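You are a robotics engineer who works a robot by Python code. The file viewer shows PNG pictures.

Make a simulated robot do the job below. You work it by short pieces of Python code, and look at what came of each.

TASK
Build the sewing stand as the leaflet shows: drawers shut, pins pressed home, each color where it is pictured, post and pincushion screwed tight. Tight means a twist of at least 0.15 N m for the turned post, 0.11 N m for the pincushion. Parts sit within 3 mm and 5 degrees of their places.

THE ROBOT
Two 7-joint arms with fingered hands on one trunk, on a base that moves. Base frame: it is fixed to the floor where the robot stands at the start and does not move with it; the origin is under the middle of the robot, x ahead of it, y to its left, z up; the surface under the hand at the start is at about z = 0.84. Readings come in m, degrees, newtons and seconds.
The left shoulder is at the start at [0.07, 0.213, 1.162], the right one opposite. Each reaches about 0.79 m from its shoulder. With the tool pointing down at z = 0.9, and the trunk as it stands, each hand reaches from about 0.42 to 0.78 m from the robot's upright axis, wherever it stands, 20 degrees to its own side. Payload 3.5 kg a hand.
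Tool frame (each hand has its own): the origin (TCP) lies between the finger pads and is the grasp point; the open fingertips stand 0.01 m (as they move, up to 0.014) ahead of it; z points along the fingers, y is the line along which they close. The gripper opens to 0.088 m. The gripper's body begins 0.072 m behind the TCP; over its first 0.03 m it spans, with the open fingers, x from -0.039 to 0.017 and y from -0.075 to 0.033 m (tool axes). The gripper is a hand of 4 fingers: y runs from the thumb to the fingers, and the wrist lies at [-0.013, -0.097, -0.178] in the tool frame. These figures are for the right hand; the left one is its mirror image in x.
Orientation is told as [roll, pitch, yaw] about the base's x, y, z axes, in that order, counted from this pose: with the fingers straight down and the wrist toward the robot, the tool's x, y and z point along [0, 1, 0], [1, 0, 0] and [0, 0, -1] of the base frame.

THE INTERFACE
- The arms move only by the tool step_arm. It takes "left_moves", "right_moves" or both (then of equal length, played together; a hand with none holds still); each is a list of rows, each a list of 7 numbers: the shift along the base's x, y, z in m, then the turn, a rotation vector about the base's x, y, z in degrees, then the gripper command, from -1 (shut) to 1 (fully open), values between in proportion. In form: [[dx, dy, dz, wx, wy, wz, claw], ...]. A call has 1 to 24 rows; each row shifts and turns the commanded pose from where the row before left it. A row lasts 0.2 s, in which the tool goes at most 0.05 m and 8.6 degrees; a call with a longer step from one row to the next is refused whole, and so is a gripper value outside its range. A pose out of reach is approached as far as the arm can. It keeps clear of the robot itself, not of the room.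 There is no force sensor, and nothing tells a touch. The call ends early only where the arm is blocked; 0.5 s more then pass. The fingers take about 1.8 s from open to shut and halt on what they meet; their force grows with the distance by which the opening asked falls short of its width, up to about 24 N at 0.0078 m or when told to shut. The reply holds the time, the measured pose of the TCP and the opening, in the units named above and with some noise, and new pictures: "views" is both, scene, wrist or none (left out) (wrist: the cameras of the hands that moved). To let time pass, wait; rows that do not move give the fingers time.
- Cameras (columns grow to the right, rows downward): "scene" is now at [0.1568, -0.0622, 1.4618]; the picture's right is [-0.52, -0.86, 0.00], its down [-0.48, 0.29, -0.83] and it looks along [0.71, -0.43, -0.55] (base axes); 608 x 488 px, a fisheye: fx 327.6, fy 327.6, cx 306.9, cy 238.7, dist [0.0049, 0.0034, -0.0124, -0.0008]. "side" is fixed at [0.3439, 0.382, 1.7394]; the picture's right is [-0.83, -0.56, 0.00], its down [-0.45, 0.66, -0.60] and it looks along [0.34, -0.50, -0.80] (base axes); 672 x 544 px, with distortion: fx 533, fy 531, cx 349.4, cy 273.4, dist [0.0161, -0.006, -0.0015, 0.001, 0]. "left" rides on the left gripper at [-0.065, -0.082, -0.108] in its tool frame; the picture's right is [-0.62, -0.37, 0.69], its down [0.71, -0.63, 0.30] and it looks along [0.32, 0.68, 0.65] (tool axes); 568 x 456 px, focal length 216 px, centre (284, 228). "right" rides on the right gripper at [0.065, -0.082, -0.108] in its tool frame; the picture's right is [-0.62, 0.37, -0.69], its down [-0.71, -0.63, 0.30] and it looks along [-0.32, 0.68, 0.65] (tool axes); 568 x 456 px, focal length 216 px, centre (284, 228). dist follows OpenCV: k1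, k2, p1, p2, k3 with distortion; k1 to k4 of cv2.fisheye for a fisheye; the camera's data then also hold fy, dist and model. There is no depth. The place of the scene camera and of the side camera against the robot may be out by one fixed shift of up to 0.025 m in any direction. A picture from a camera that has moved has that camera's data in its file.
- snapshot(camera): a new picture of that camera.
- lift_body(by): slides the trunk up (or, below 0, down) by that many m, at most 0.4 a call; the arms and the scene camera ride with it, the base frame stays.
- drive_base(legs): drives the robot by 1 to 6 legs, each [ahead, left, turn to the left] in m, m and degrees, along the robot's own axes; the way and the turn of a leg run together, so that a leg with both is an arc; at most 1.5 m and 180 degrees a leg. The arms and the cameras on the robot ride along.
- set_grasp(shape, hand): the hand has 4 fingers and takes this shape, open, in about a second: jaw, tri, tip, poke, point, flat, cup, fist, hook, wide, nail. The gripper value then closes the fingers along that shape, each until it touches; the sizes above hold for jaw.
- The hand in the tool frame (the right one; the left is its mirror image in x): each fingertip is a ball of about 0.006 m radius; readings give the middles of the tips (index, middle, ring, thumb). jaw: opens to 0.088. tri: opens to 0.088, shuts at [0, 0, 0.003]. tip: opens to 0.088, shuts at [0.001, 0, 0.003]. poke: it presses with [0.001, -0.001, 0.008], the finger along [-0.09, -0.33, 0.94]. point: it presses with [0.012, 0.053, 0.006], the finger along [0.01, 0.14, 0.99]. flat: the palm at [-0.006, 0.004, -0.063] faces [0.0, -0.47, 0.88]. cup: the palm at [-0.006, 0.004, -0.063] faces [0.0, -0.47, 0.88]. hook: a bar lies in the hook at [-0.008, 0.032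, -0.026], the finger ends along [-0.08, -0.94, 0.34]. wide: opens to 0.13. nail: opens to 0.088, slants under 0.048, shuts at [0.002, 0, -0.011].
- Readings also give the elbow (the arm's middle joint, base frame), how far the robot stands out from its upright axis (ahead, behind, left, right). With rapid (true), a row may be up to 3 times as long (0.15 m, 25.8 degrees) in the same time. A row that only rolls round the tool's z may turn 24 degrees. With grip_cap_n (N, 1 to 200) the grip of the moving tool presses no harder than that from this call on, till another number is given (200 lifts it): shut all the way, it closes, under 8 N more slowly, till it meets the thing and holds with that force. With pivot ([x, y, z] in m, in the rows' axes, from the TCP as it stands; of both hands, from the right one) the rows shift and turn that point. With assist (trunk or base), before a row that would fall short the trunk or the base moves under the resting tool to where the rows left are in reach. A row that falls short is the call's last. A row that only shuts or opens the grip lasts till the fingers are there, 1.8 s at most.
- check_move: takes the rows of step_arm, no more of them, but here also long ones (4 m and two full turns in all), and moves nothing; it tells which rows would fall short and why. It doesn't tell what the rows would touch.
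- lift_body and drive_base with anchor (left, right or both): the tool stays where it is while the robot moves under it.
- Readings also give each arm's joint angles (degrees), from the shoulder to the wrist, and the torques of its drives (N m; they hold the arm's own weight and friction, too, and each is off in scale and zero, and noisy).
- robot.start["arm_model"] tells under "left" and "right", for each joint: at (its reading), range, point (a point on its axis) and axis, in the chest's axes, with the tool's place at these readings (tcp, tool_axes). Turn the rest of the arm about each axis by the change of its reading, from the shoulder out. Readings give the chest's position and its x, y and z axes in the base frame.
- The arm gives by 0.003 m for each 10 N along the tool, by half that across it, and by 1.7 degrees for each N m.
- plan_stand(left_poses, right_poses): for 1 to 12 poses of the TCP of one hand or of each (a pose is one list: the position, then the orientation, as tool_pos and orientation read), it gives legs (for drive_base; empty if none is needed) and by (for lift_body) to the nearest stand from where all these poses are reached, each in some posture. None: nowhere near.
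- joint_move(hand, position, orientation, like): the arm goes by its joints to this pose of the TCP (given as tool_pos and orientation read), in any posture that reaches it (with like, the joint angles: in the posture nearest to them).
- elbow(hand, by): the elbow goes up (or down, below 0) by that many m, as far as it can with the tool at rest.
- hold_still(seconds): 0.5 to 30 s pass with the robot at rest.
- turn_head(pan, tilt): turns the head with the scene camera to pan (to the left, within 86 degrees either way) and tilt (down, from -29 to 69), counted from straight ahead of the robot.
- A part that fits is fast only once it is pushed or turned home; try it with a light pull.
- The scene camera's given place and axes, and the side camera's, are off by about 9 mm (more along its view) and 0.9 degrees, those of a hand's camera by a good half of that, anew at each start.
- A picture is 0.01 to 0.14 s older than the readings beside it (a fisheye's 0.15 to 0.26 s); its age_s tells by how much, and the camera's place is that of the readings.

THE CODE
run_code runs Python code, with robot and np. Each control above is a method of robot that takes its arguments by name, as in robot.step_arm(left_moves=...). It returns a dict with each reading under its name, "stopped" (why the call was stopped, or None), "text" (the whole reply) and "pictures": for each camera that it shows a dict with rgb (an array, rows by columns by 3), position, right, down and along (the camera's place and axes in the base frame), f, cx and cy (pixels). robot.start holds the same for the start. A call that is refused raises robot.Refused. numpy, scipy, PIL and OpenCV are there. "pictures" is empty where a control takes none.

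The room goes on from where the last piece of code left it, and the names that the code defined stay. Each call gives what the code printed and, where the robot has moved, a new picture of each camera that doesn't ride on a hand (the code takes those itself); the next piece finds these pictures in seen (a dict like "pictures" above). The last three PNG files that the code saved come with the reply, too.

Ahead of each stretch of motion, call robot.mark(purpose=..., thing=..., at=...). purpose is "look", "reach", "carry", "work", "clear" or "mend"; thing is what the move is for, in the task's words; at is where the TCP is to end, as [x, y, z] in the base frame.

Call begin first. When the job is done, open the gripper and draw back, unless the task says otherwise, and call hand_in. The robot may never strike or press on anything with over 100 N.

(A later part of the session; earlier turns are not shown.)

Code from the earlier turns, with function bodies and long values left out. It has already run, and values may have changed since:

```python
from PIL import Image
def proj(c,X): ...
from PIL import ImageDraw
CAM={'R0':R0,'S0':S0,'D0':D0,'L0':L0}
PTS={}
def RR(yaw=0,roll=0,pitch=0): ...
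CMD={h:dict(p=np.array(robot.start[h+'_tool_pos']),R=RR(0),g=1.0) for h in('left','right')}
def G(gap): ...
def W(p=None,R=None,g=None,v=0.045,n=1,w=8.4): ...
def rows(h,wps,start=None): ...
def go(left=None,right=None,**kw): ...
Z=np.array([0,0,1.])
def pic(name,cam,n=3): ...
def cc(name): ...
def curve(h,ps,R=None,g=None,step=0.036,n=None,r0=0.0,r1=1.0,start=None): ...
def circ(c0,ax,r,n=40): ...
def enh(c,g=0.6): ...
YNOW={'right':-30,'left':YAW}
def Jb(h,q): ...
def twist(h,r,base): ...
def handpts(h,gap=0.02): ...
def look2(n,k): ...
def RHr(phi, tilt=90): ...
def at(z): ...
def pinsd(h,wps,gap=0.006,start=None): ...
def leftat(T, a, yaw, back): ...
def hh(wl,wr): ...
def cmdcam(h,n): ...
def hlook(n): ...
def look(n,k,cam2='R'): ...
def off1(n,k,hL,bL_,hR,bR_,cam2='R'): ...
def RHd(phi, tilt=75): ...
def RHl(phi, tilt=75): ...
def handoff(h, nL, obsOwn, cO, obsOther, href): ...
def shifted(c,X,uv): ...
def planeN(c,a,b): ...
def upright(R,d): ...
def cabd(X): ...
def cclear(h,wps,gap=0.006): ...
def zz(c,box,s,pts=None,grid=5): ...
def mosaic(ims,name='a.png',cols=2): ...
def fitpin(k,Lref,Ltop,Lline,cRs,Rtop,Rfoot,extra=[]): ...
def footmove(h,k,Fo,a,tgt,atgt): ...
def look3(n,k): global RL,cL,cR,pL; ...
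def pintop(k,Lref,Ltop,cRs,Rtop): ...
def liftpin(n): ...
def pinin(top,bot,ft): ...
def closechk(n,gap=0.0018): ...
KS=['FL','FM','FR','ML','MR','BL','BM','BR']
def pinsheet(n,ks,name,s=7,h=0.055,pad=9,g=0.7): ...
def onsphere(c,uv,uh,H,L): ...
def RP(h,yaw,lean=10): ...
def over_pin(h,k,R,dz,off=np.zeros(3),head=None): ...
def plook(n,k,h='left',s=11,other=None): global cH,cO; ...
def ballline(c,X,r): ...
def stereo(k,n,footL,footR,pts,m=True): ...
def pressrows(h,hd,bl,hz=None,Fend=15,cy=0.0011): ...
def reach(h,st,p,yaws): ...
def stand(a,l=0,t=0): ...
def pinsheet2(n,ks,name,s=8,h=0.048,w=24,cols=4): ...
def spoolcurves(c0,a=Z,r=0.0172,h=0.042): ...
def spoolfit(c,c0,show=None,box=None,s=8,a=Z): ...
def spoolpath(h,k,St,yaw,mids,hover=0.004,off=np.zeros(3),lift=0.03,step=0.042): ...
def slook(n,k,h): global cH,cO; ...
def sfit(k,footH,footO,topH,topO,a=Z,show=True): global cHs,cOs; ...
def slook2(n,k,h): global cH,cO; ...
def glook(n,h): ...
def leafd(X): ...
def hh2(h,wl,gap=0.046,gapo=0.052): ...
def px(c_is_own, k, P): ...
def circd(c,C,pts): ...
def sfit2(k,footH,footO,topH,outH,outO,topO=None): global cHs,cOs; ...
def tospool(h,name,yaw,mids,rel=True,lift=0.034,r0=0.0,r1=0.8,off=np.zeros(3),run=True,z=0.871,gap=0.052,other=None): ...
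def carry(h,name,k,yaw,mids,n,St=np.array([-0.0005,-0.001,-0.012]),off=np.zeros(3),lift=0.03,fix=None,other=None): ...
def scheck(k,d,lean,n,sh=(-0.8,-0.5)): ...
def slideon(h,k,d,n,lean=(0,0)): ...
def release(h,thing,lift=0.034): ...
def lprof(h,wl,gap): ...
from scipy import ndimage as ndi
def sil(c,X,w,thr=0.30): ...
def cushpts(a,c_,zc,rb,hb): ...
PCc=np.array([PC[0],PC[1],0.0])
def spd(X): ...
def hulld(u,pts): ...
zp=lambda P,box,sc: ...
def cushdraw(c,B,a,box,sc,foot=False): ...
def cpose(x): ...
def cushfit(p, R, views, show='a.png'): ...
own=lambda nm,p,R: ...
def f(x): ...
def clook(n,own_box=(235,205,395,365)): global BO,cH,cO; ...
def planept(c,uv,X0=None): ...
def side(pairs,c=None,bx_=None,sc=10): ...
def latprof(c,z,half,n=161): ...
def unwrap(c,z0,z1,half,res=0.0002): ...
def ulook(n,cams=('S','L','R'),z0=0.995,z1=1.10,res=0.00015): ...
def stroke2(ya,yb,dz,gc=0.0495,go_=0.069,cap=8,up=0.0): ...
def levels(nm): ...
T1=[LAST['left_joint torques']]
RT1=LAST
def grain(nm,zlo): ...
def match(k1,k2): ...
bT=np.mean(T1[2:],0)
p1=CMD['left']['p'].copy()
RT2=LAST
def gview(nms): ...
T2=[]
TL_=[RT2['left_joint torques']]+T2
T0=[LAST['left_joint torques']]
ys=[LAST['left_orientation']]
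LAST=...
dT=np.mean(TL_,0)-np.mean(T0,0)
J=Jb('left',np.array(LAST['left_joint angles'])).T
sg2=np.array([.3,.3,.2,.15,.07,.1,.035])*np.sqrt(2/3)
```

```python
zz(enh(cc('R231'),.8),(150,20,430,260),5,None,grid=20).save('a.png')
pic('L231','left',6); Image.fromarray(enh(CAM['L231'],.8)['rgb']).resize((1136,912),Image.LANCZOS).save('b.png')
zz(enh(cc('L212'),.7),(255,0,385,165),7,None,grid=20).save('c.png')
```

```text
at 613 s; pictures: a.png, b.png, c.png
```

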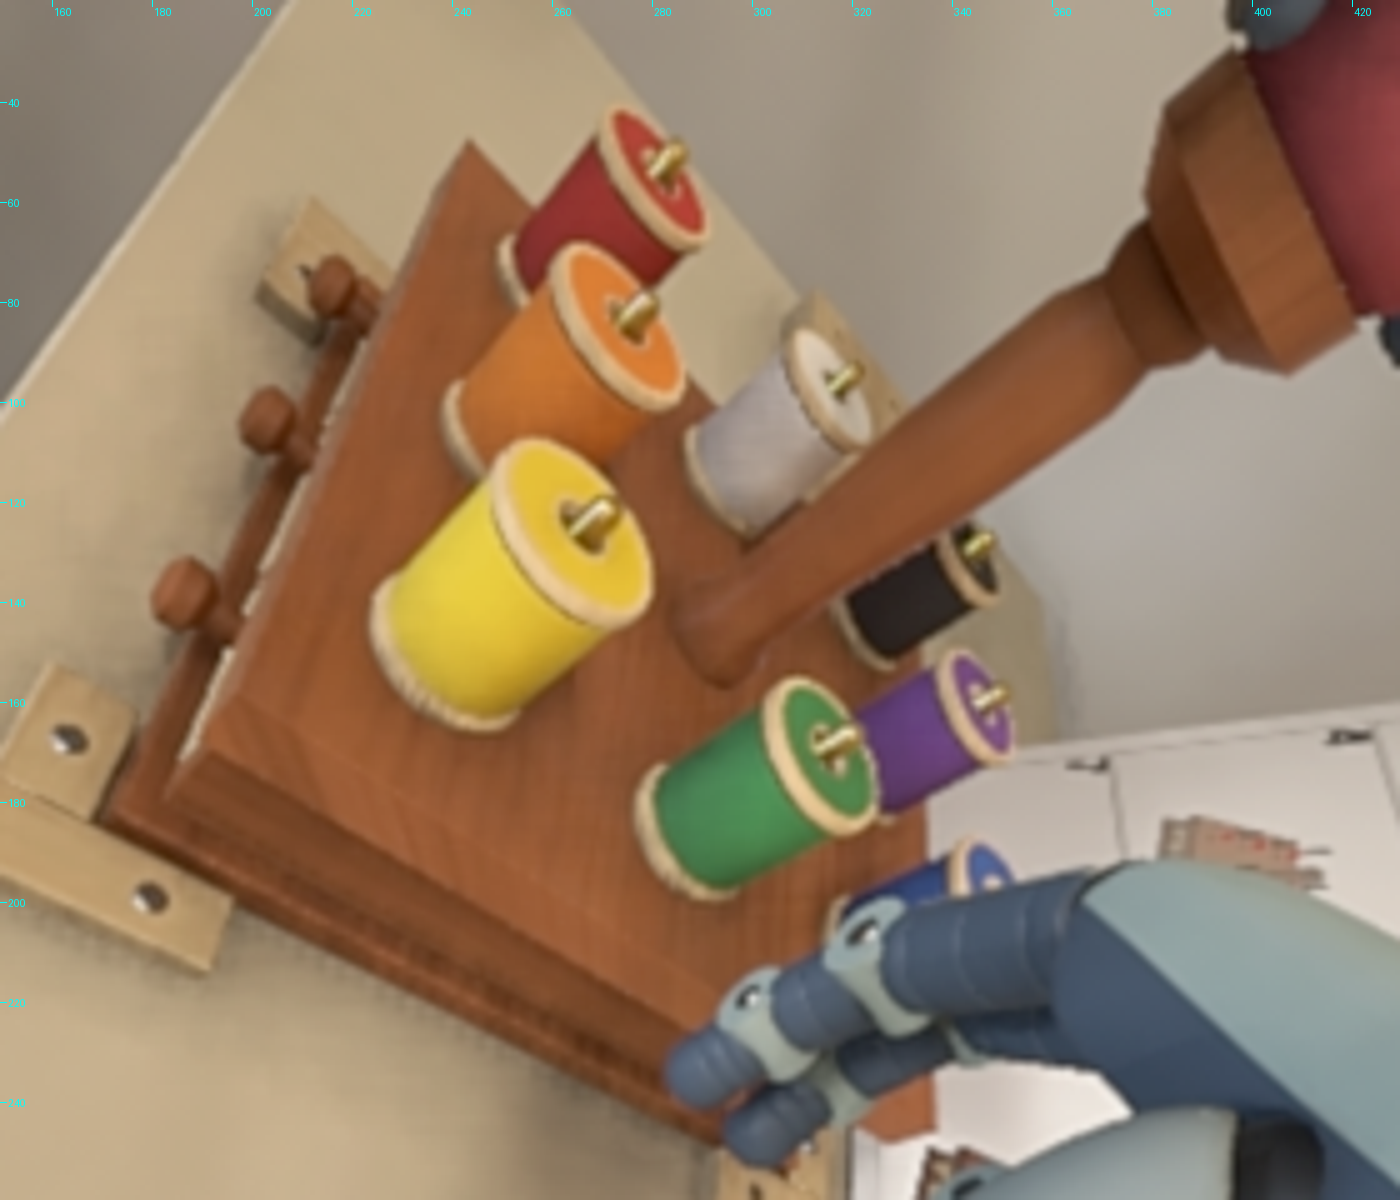

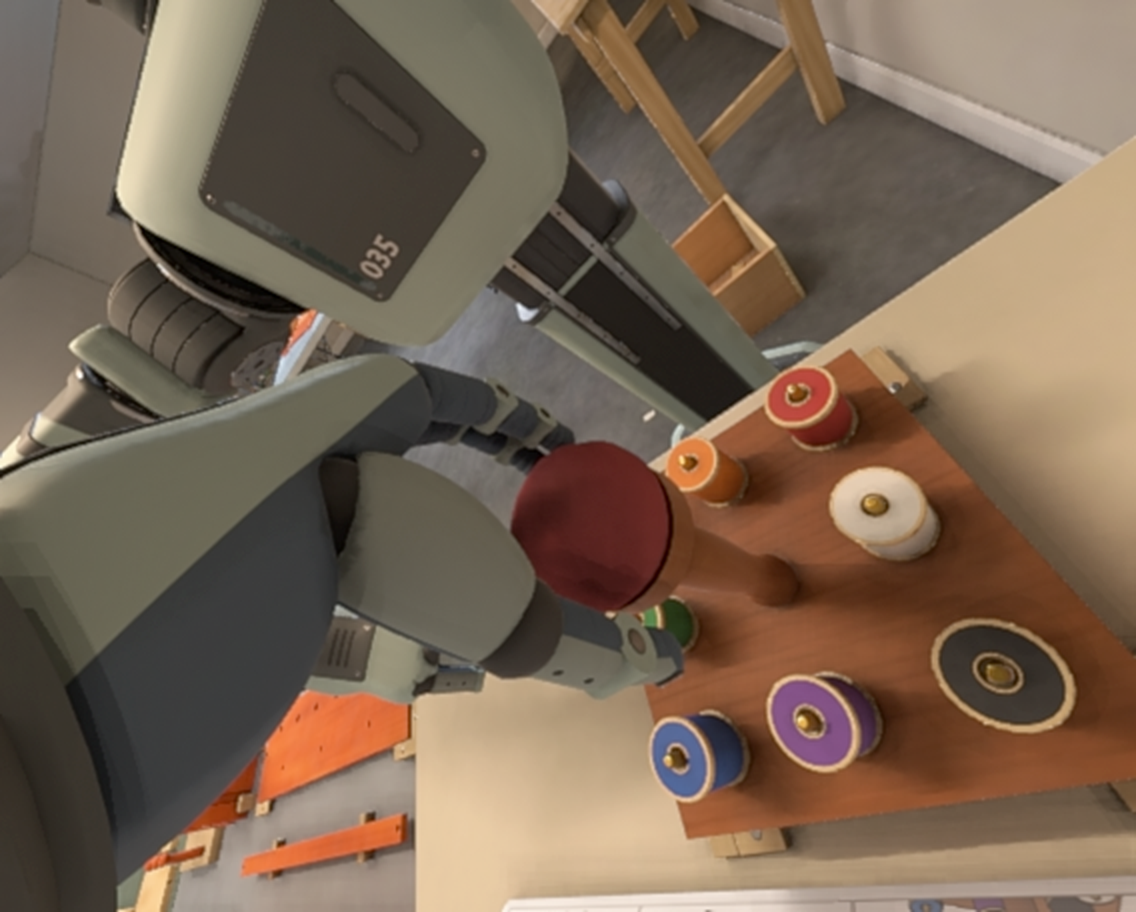

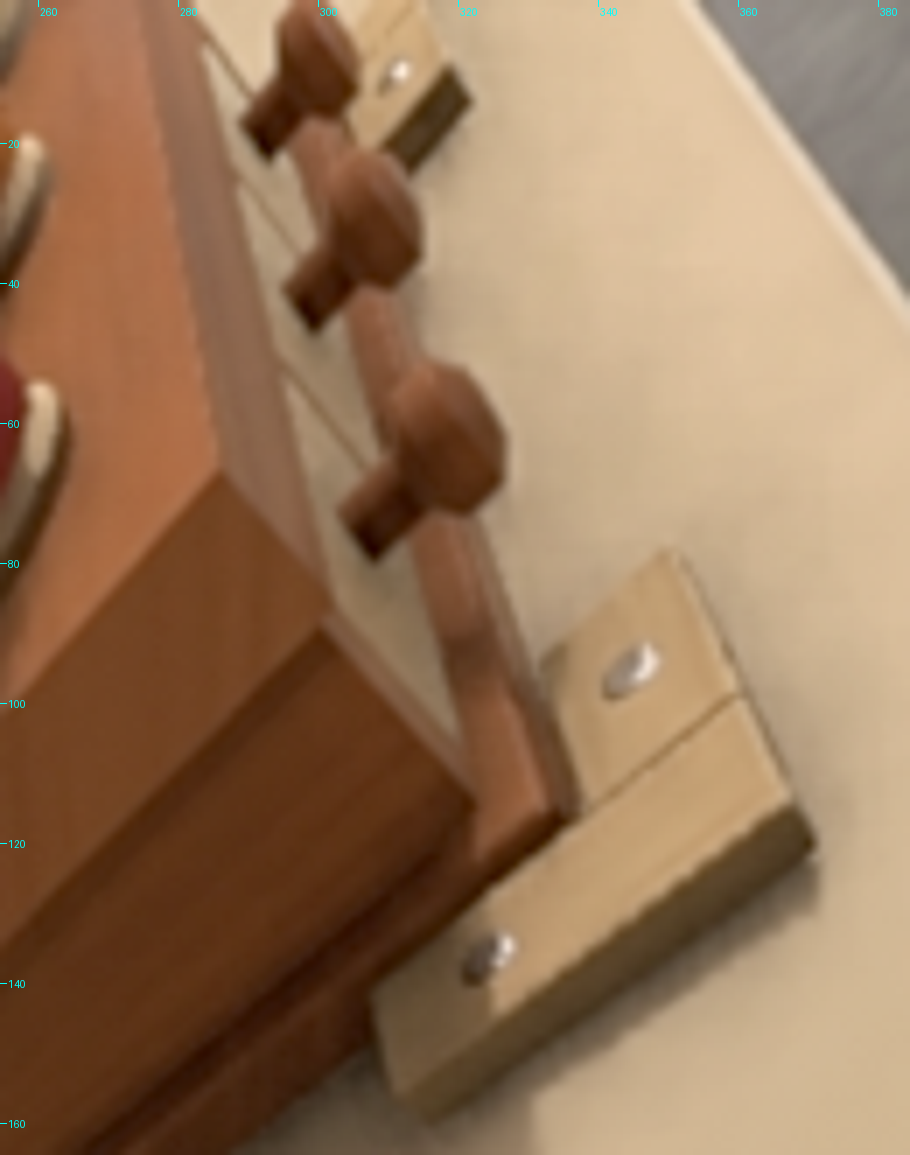

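```python
p0=CMD['left']['p'].copy(); LE=np.array([0.53,0.09,1.10]); RE=np.array([0.485,-0.38,1.02])
first=[W(p0+0.015*Z),W(p0+0.04*Z)]
wL=first+curve('left',[p0+[-0.003,0.04,0.058],LE],RR(-115),g=1.0,step=0.04,start=dict(p=first[-1]['p'],R=CMD['left']['R'],g=CMD['left']['g']))
wR=curve('right',[RE],RR(45),g=1.0,step=0.03)
Rr=CMD['left']['R']; o=[]; P=handpts('left',0.07)
for w in wL[1:]:
    Rr=Rr if w['R'] is None else w['R']; X=P@Rr.T+w['p']; o.append(round(np.hypot(np.maximum(np.linalg.norm(X[:,:2]-PCc[:2],axis=1)-0.027,0),np.maximum(X[:,2]-1.076,0)).min()*1000))
print(o)
rc=robot.check_move(left_moves=rows('left',wL)); rc2=robot.check_move(right_moves=rows('right',wR)); print(rc['text'][:100],rc2['text'][:100])
if all('every row is in reach' in x['text'] for x in(rc,rc2)) and min(o)>=8:
    robot.mark(purpose='clear',thing='sewing stand',at=[float(v) for v in LE]); go(left=wL,right=wR)
    pic('S232','scene',6); pic('L232','left',5); pic('R232','right',5)
    zz(enh(CAM['S232'],.8),(190,70,480,290),5,None,grid=50).save('a.png')
    Image.fromarray(enh(CAM['L232'],.8)['rgb']).resize((1136,912),Image.LANCZOS).save('b.png'); Image.fromarray(enh(CAM['R232'],.8)['rgb']).resize((1136,912),Image.LANCZOS).save('c.png')
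```

```text
[13, 25, 31, 33, 47, 70, 95, 114, 134]
every row is in reach
left fingertips at the last pose, as now bent (base frame): [[0.507, 0.055, 1. every row is in reach
right fingertips at the last pose, as now bent (base frame): [[0.502, -0.352, 
left t 616.0 pos [0.5303 0.0892 1.0972] rpy [-0.1, 0.0, -114.8] err mm [ 0.3 -0.8 -2.8] deg [0.  0.1 0.2] gap 0.088 q [170.1, 50.1, 15.9, 111.0, 43.7, -69.8, -134.4] tau [6.78, -6.56, 6.0, -1.94, -0.52, -0.38, -0.04]
right t 616.0 pos [ 0.4853 -0.3788  1.0205] rpy [-0.2, 0.1, 45.0] err mm [0.3 1.2 0.5] deg [-0.2 -0.1  0. ] gap 0.0829 q [140.1, 72.8, 58.2, 137.8, 53.9, -12.2, -71.1] tau [5.8, -6.64, 4.93, -2.29, -1.02, 0.09, 0.08]
at 616 s; pictures: scene, side, a.png, b.png, c.png
```

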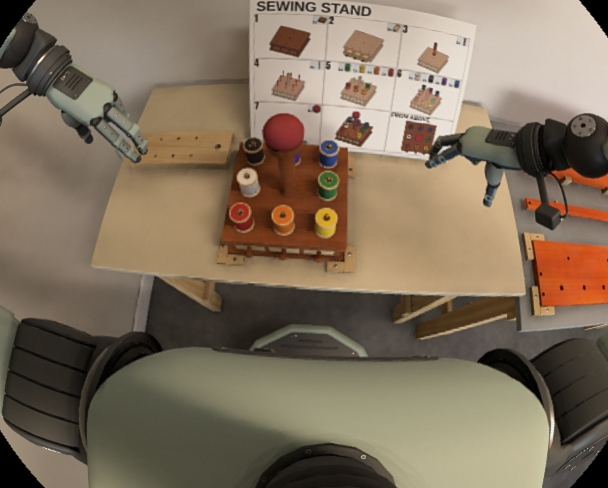

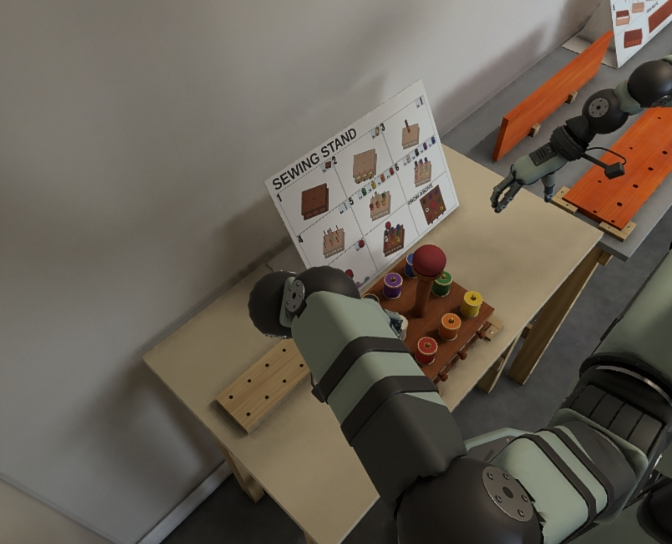

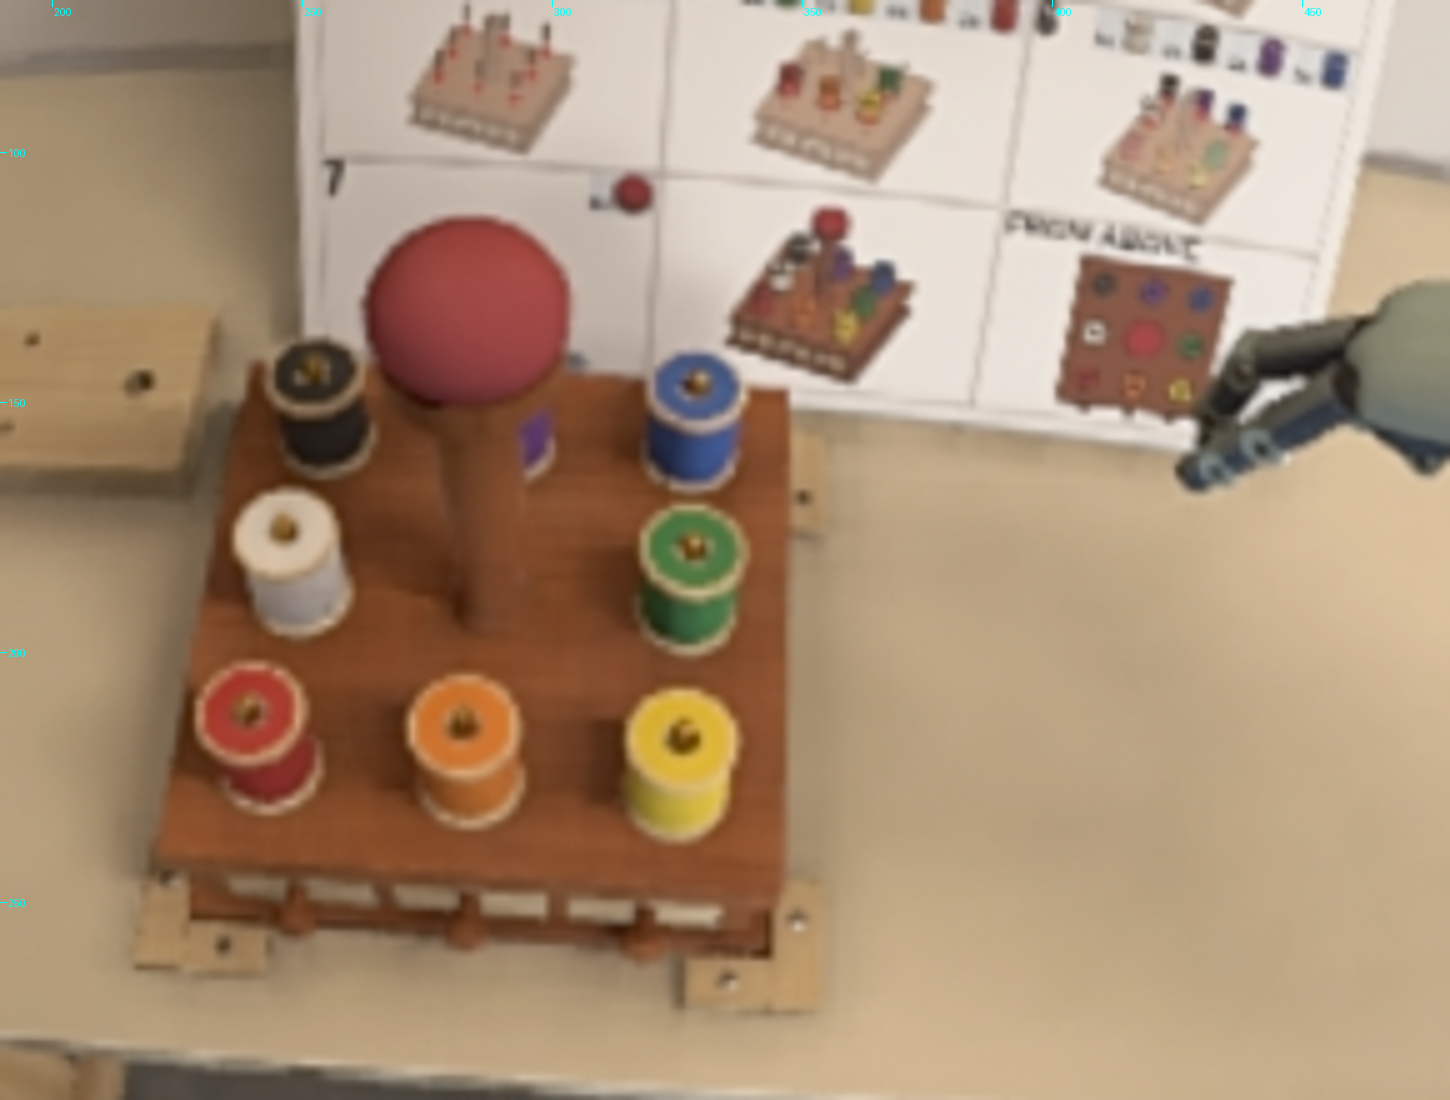

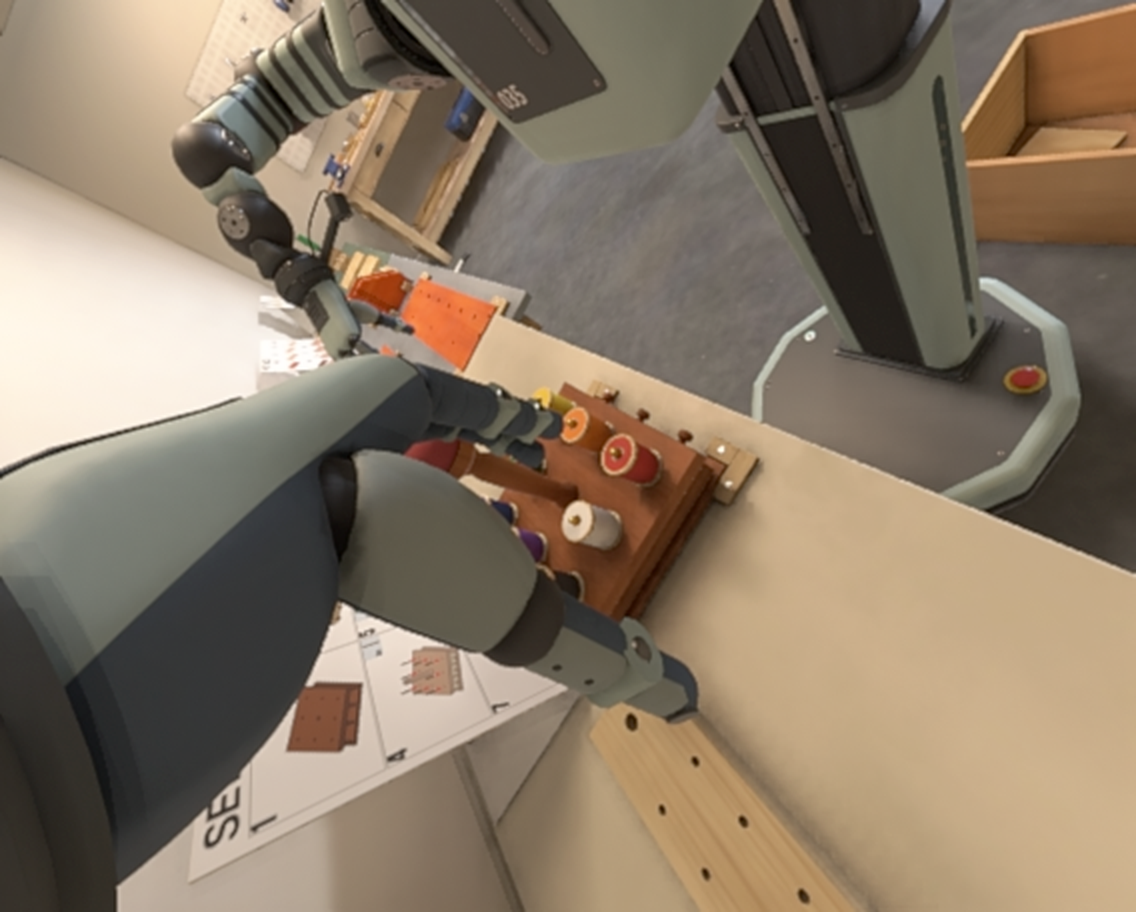

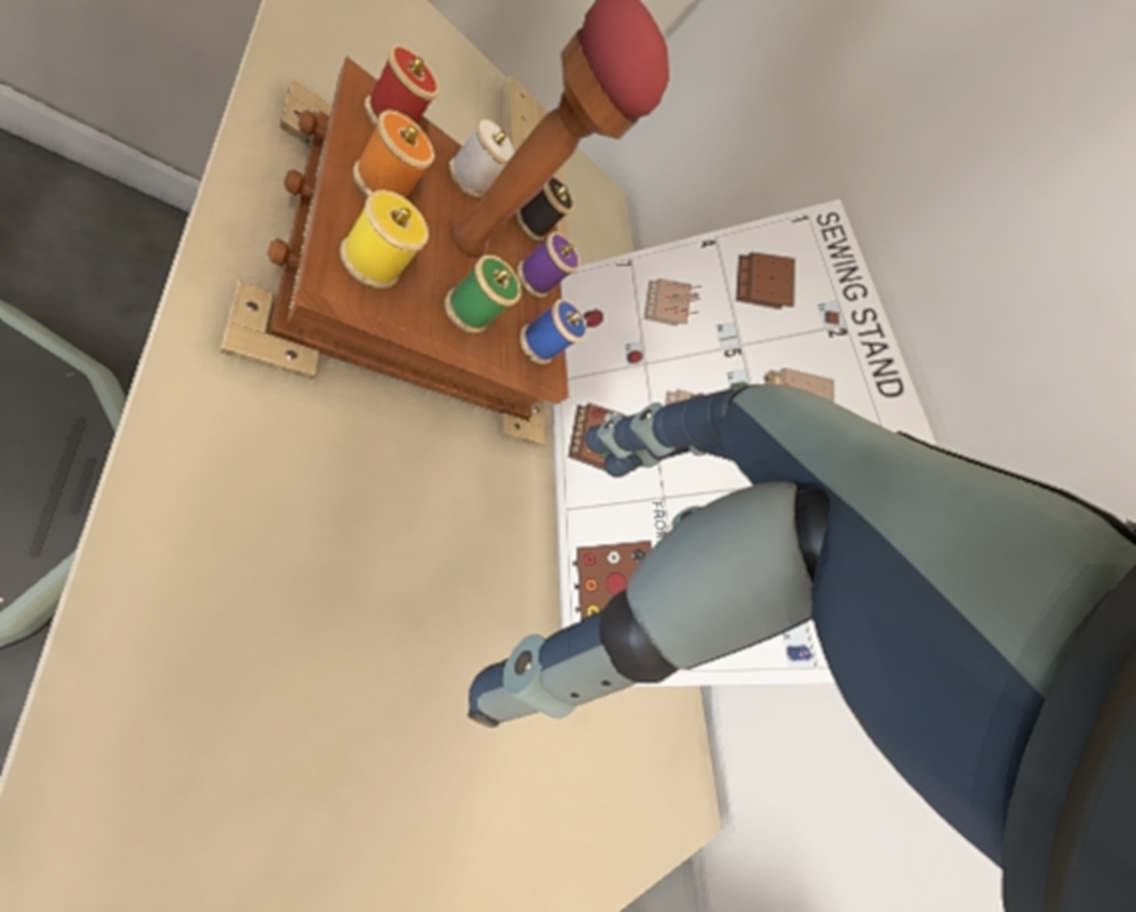

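```python
ims=[]
for nm,bx_,sc in(('R232',(160,10,310,195),5),('S232',(220,125,355,250),6)):
    c=cc(nm); im=zz(enh(c,.8),bx_,sc,None,grid=50); D=ImageDraw.Draw(im)
    for k in KS:
        for C in(circ(PTS[k]+0.042*Z,Z,0.0148),circ(PTS[k]+0.001*Z,Z,0.0165)): D.line([((u-bx_[0]+.5)*sc,(v-bx_[1]+.5)*sc) for u,v in proj(c,C)],fill=(0,255,255))
    ims.append(im)
M=Image.new('RGB',(750+814,925)); M.paste(ims[0],(0,0)); M.paste(ims[1],(754,0)); M.save('a.png')
```

```text
at 616 s; pictures: a.png
```

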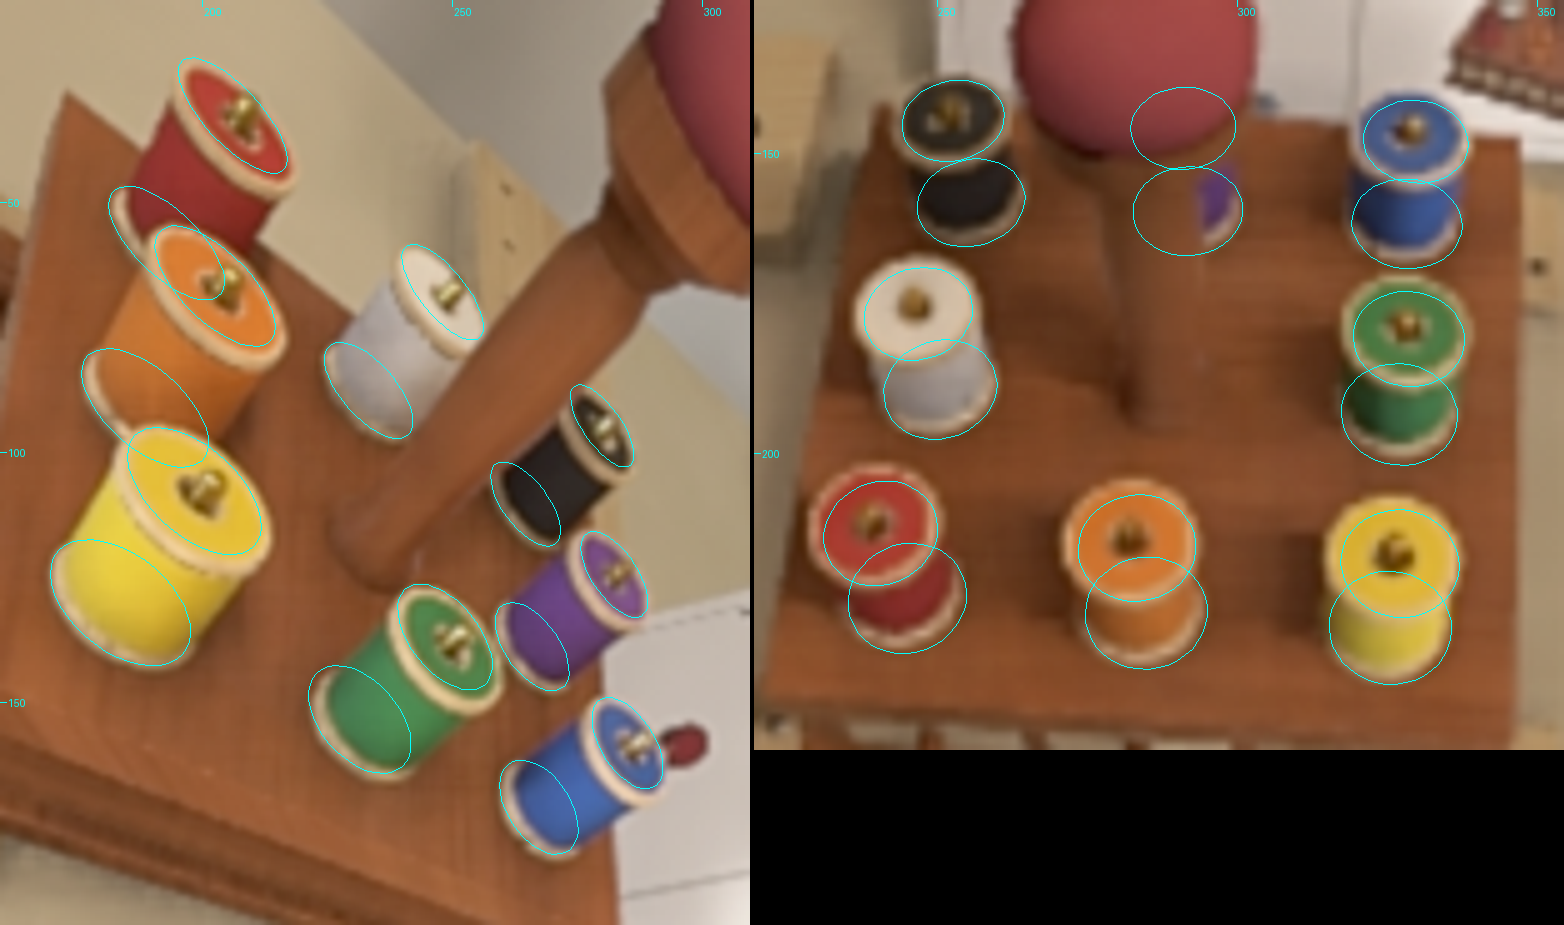

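Request:
hand_in()

```text
Handed in.
```

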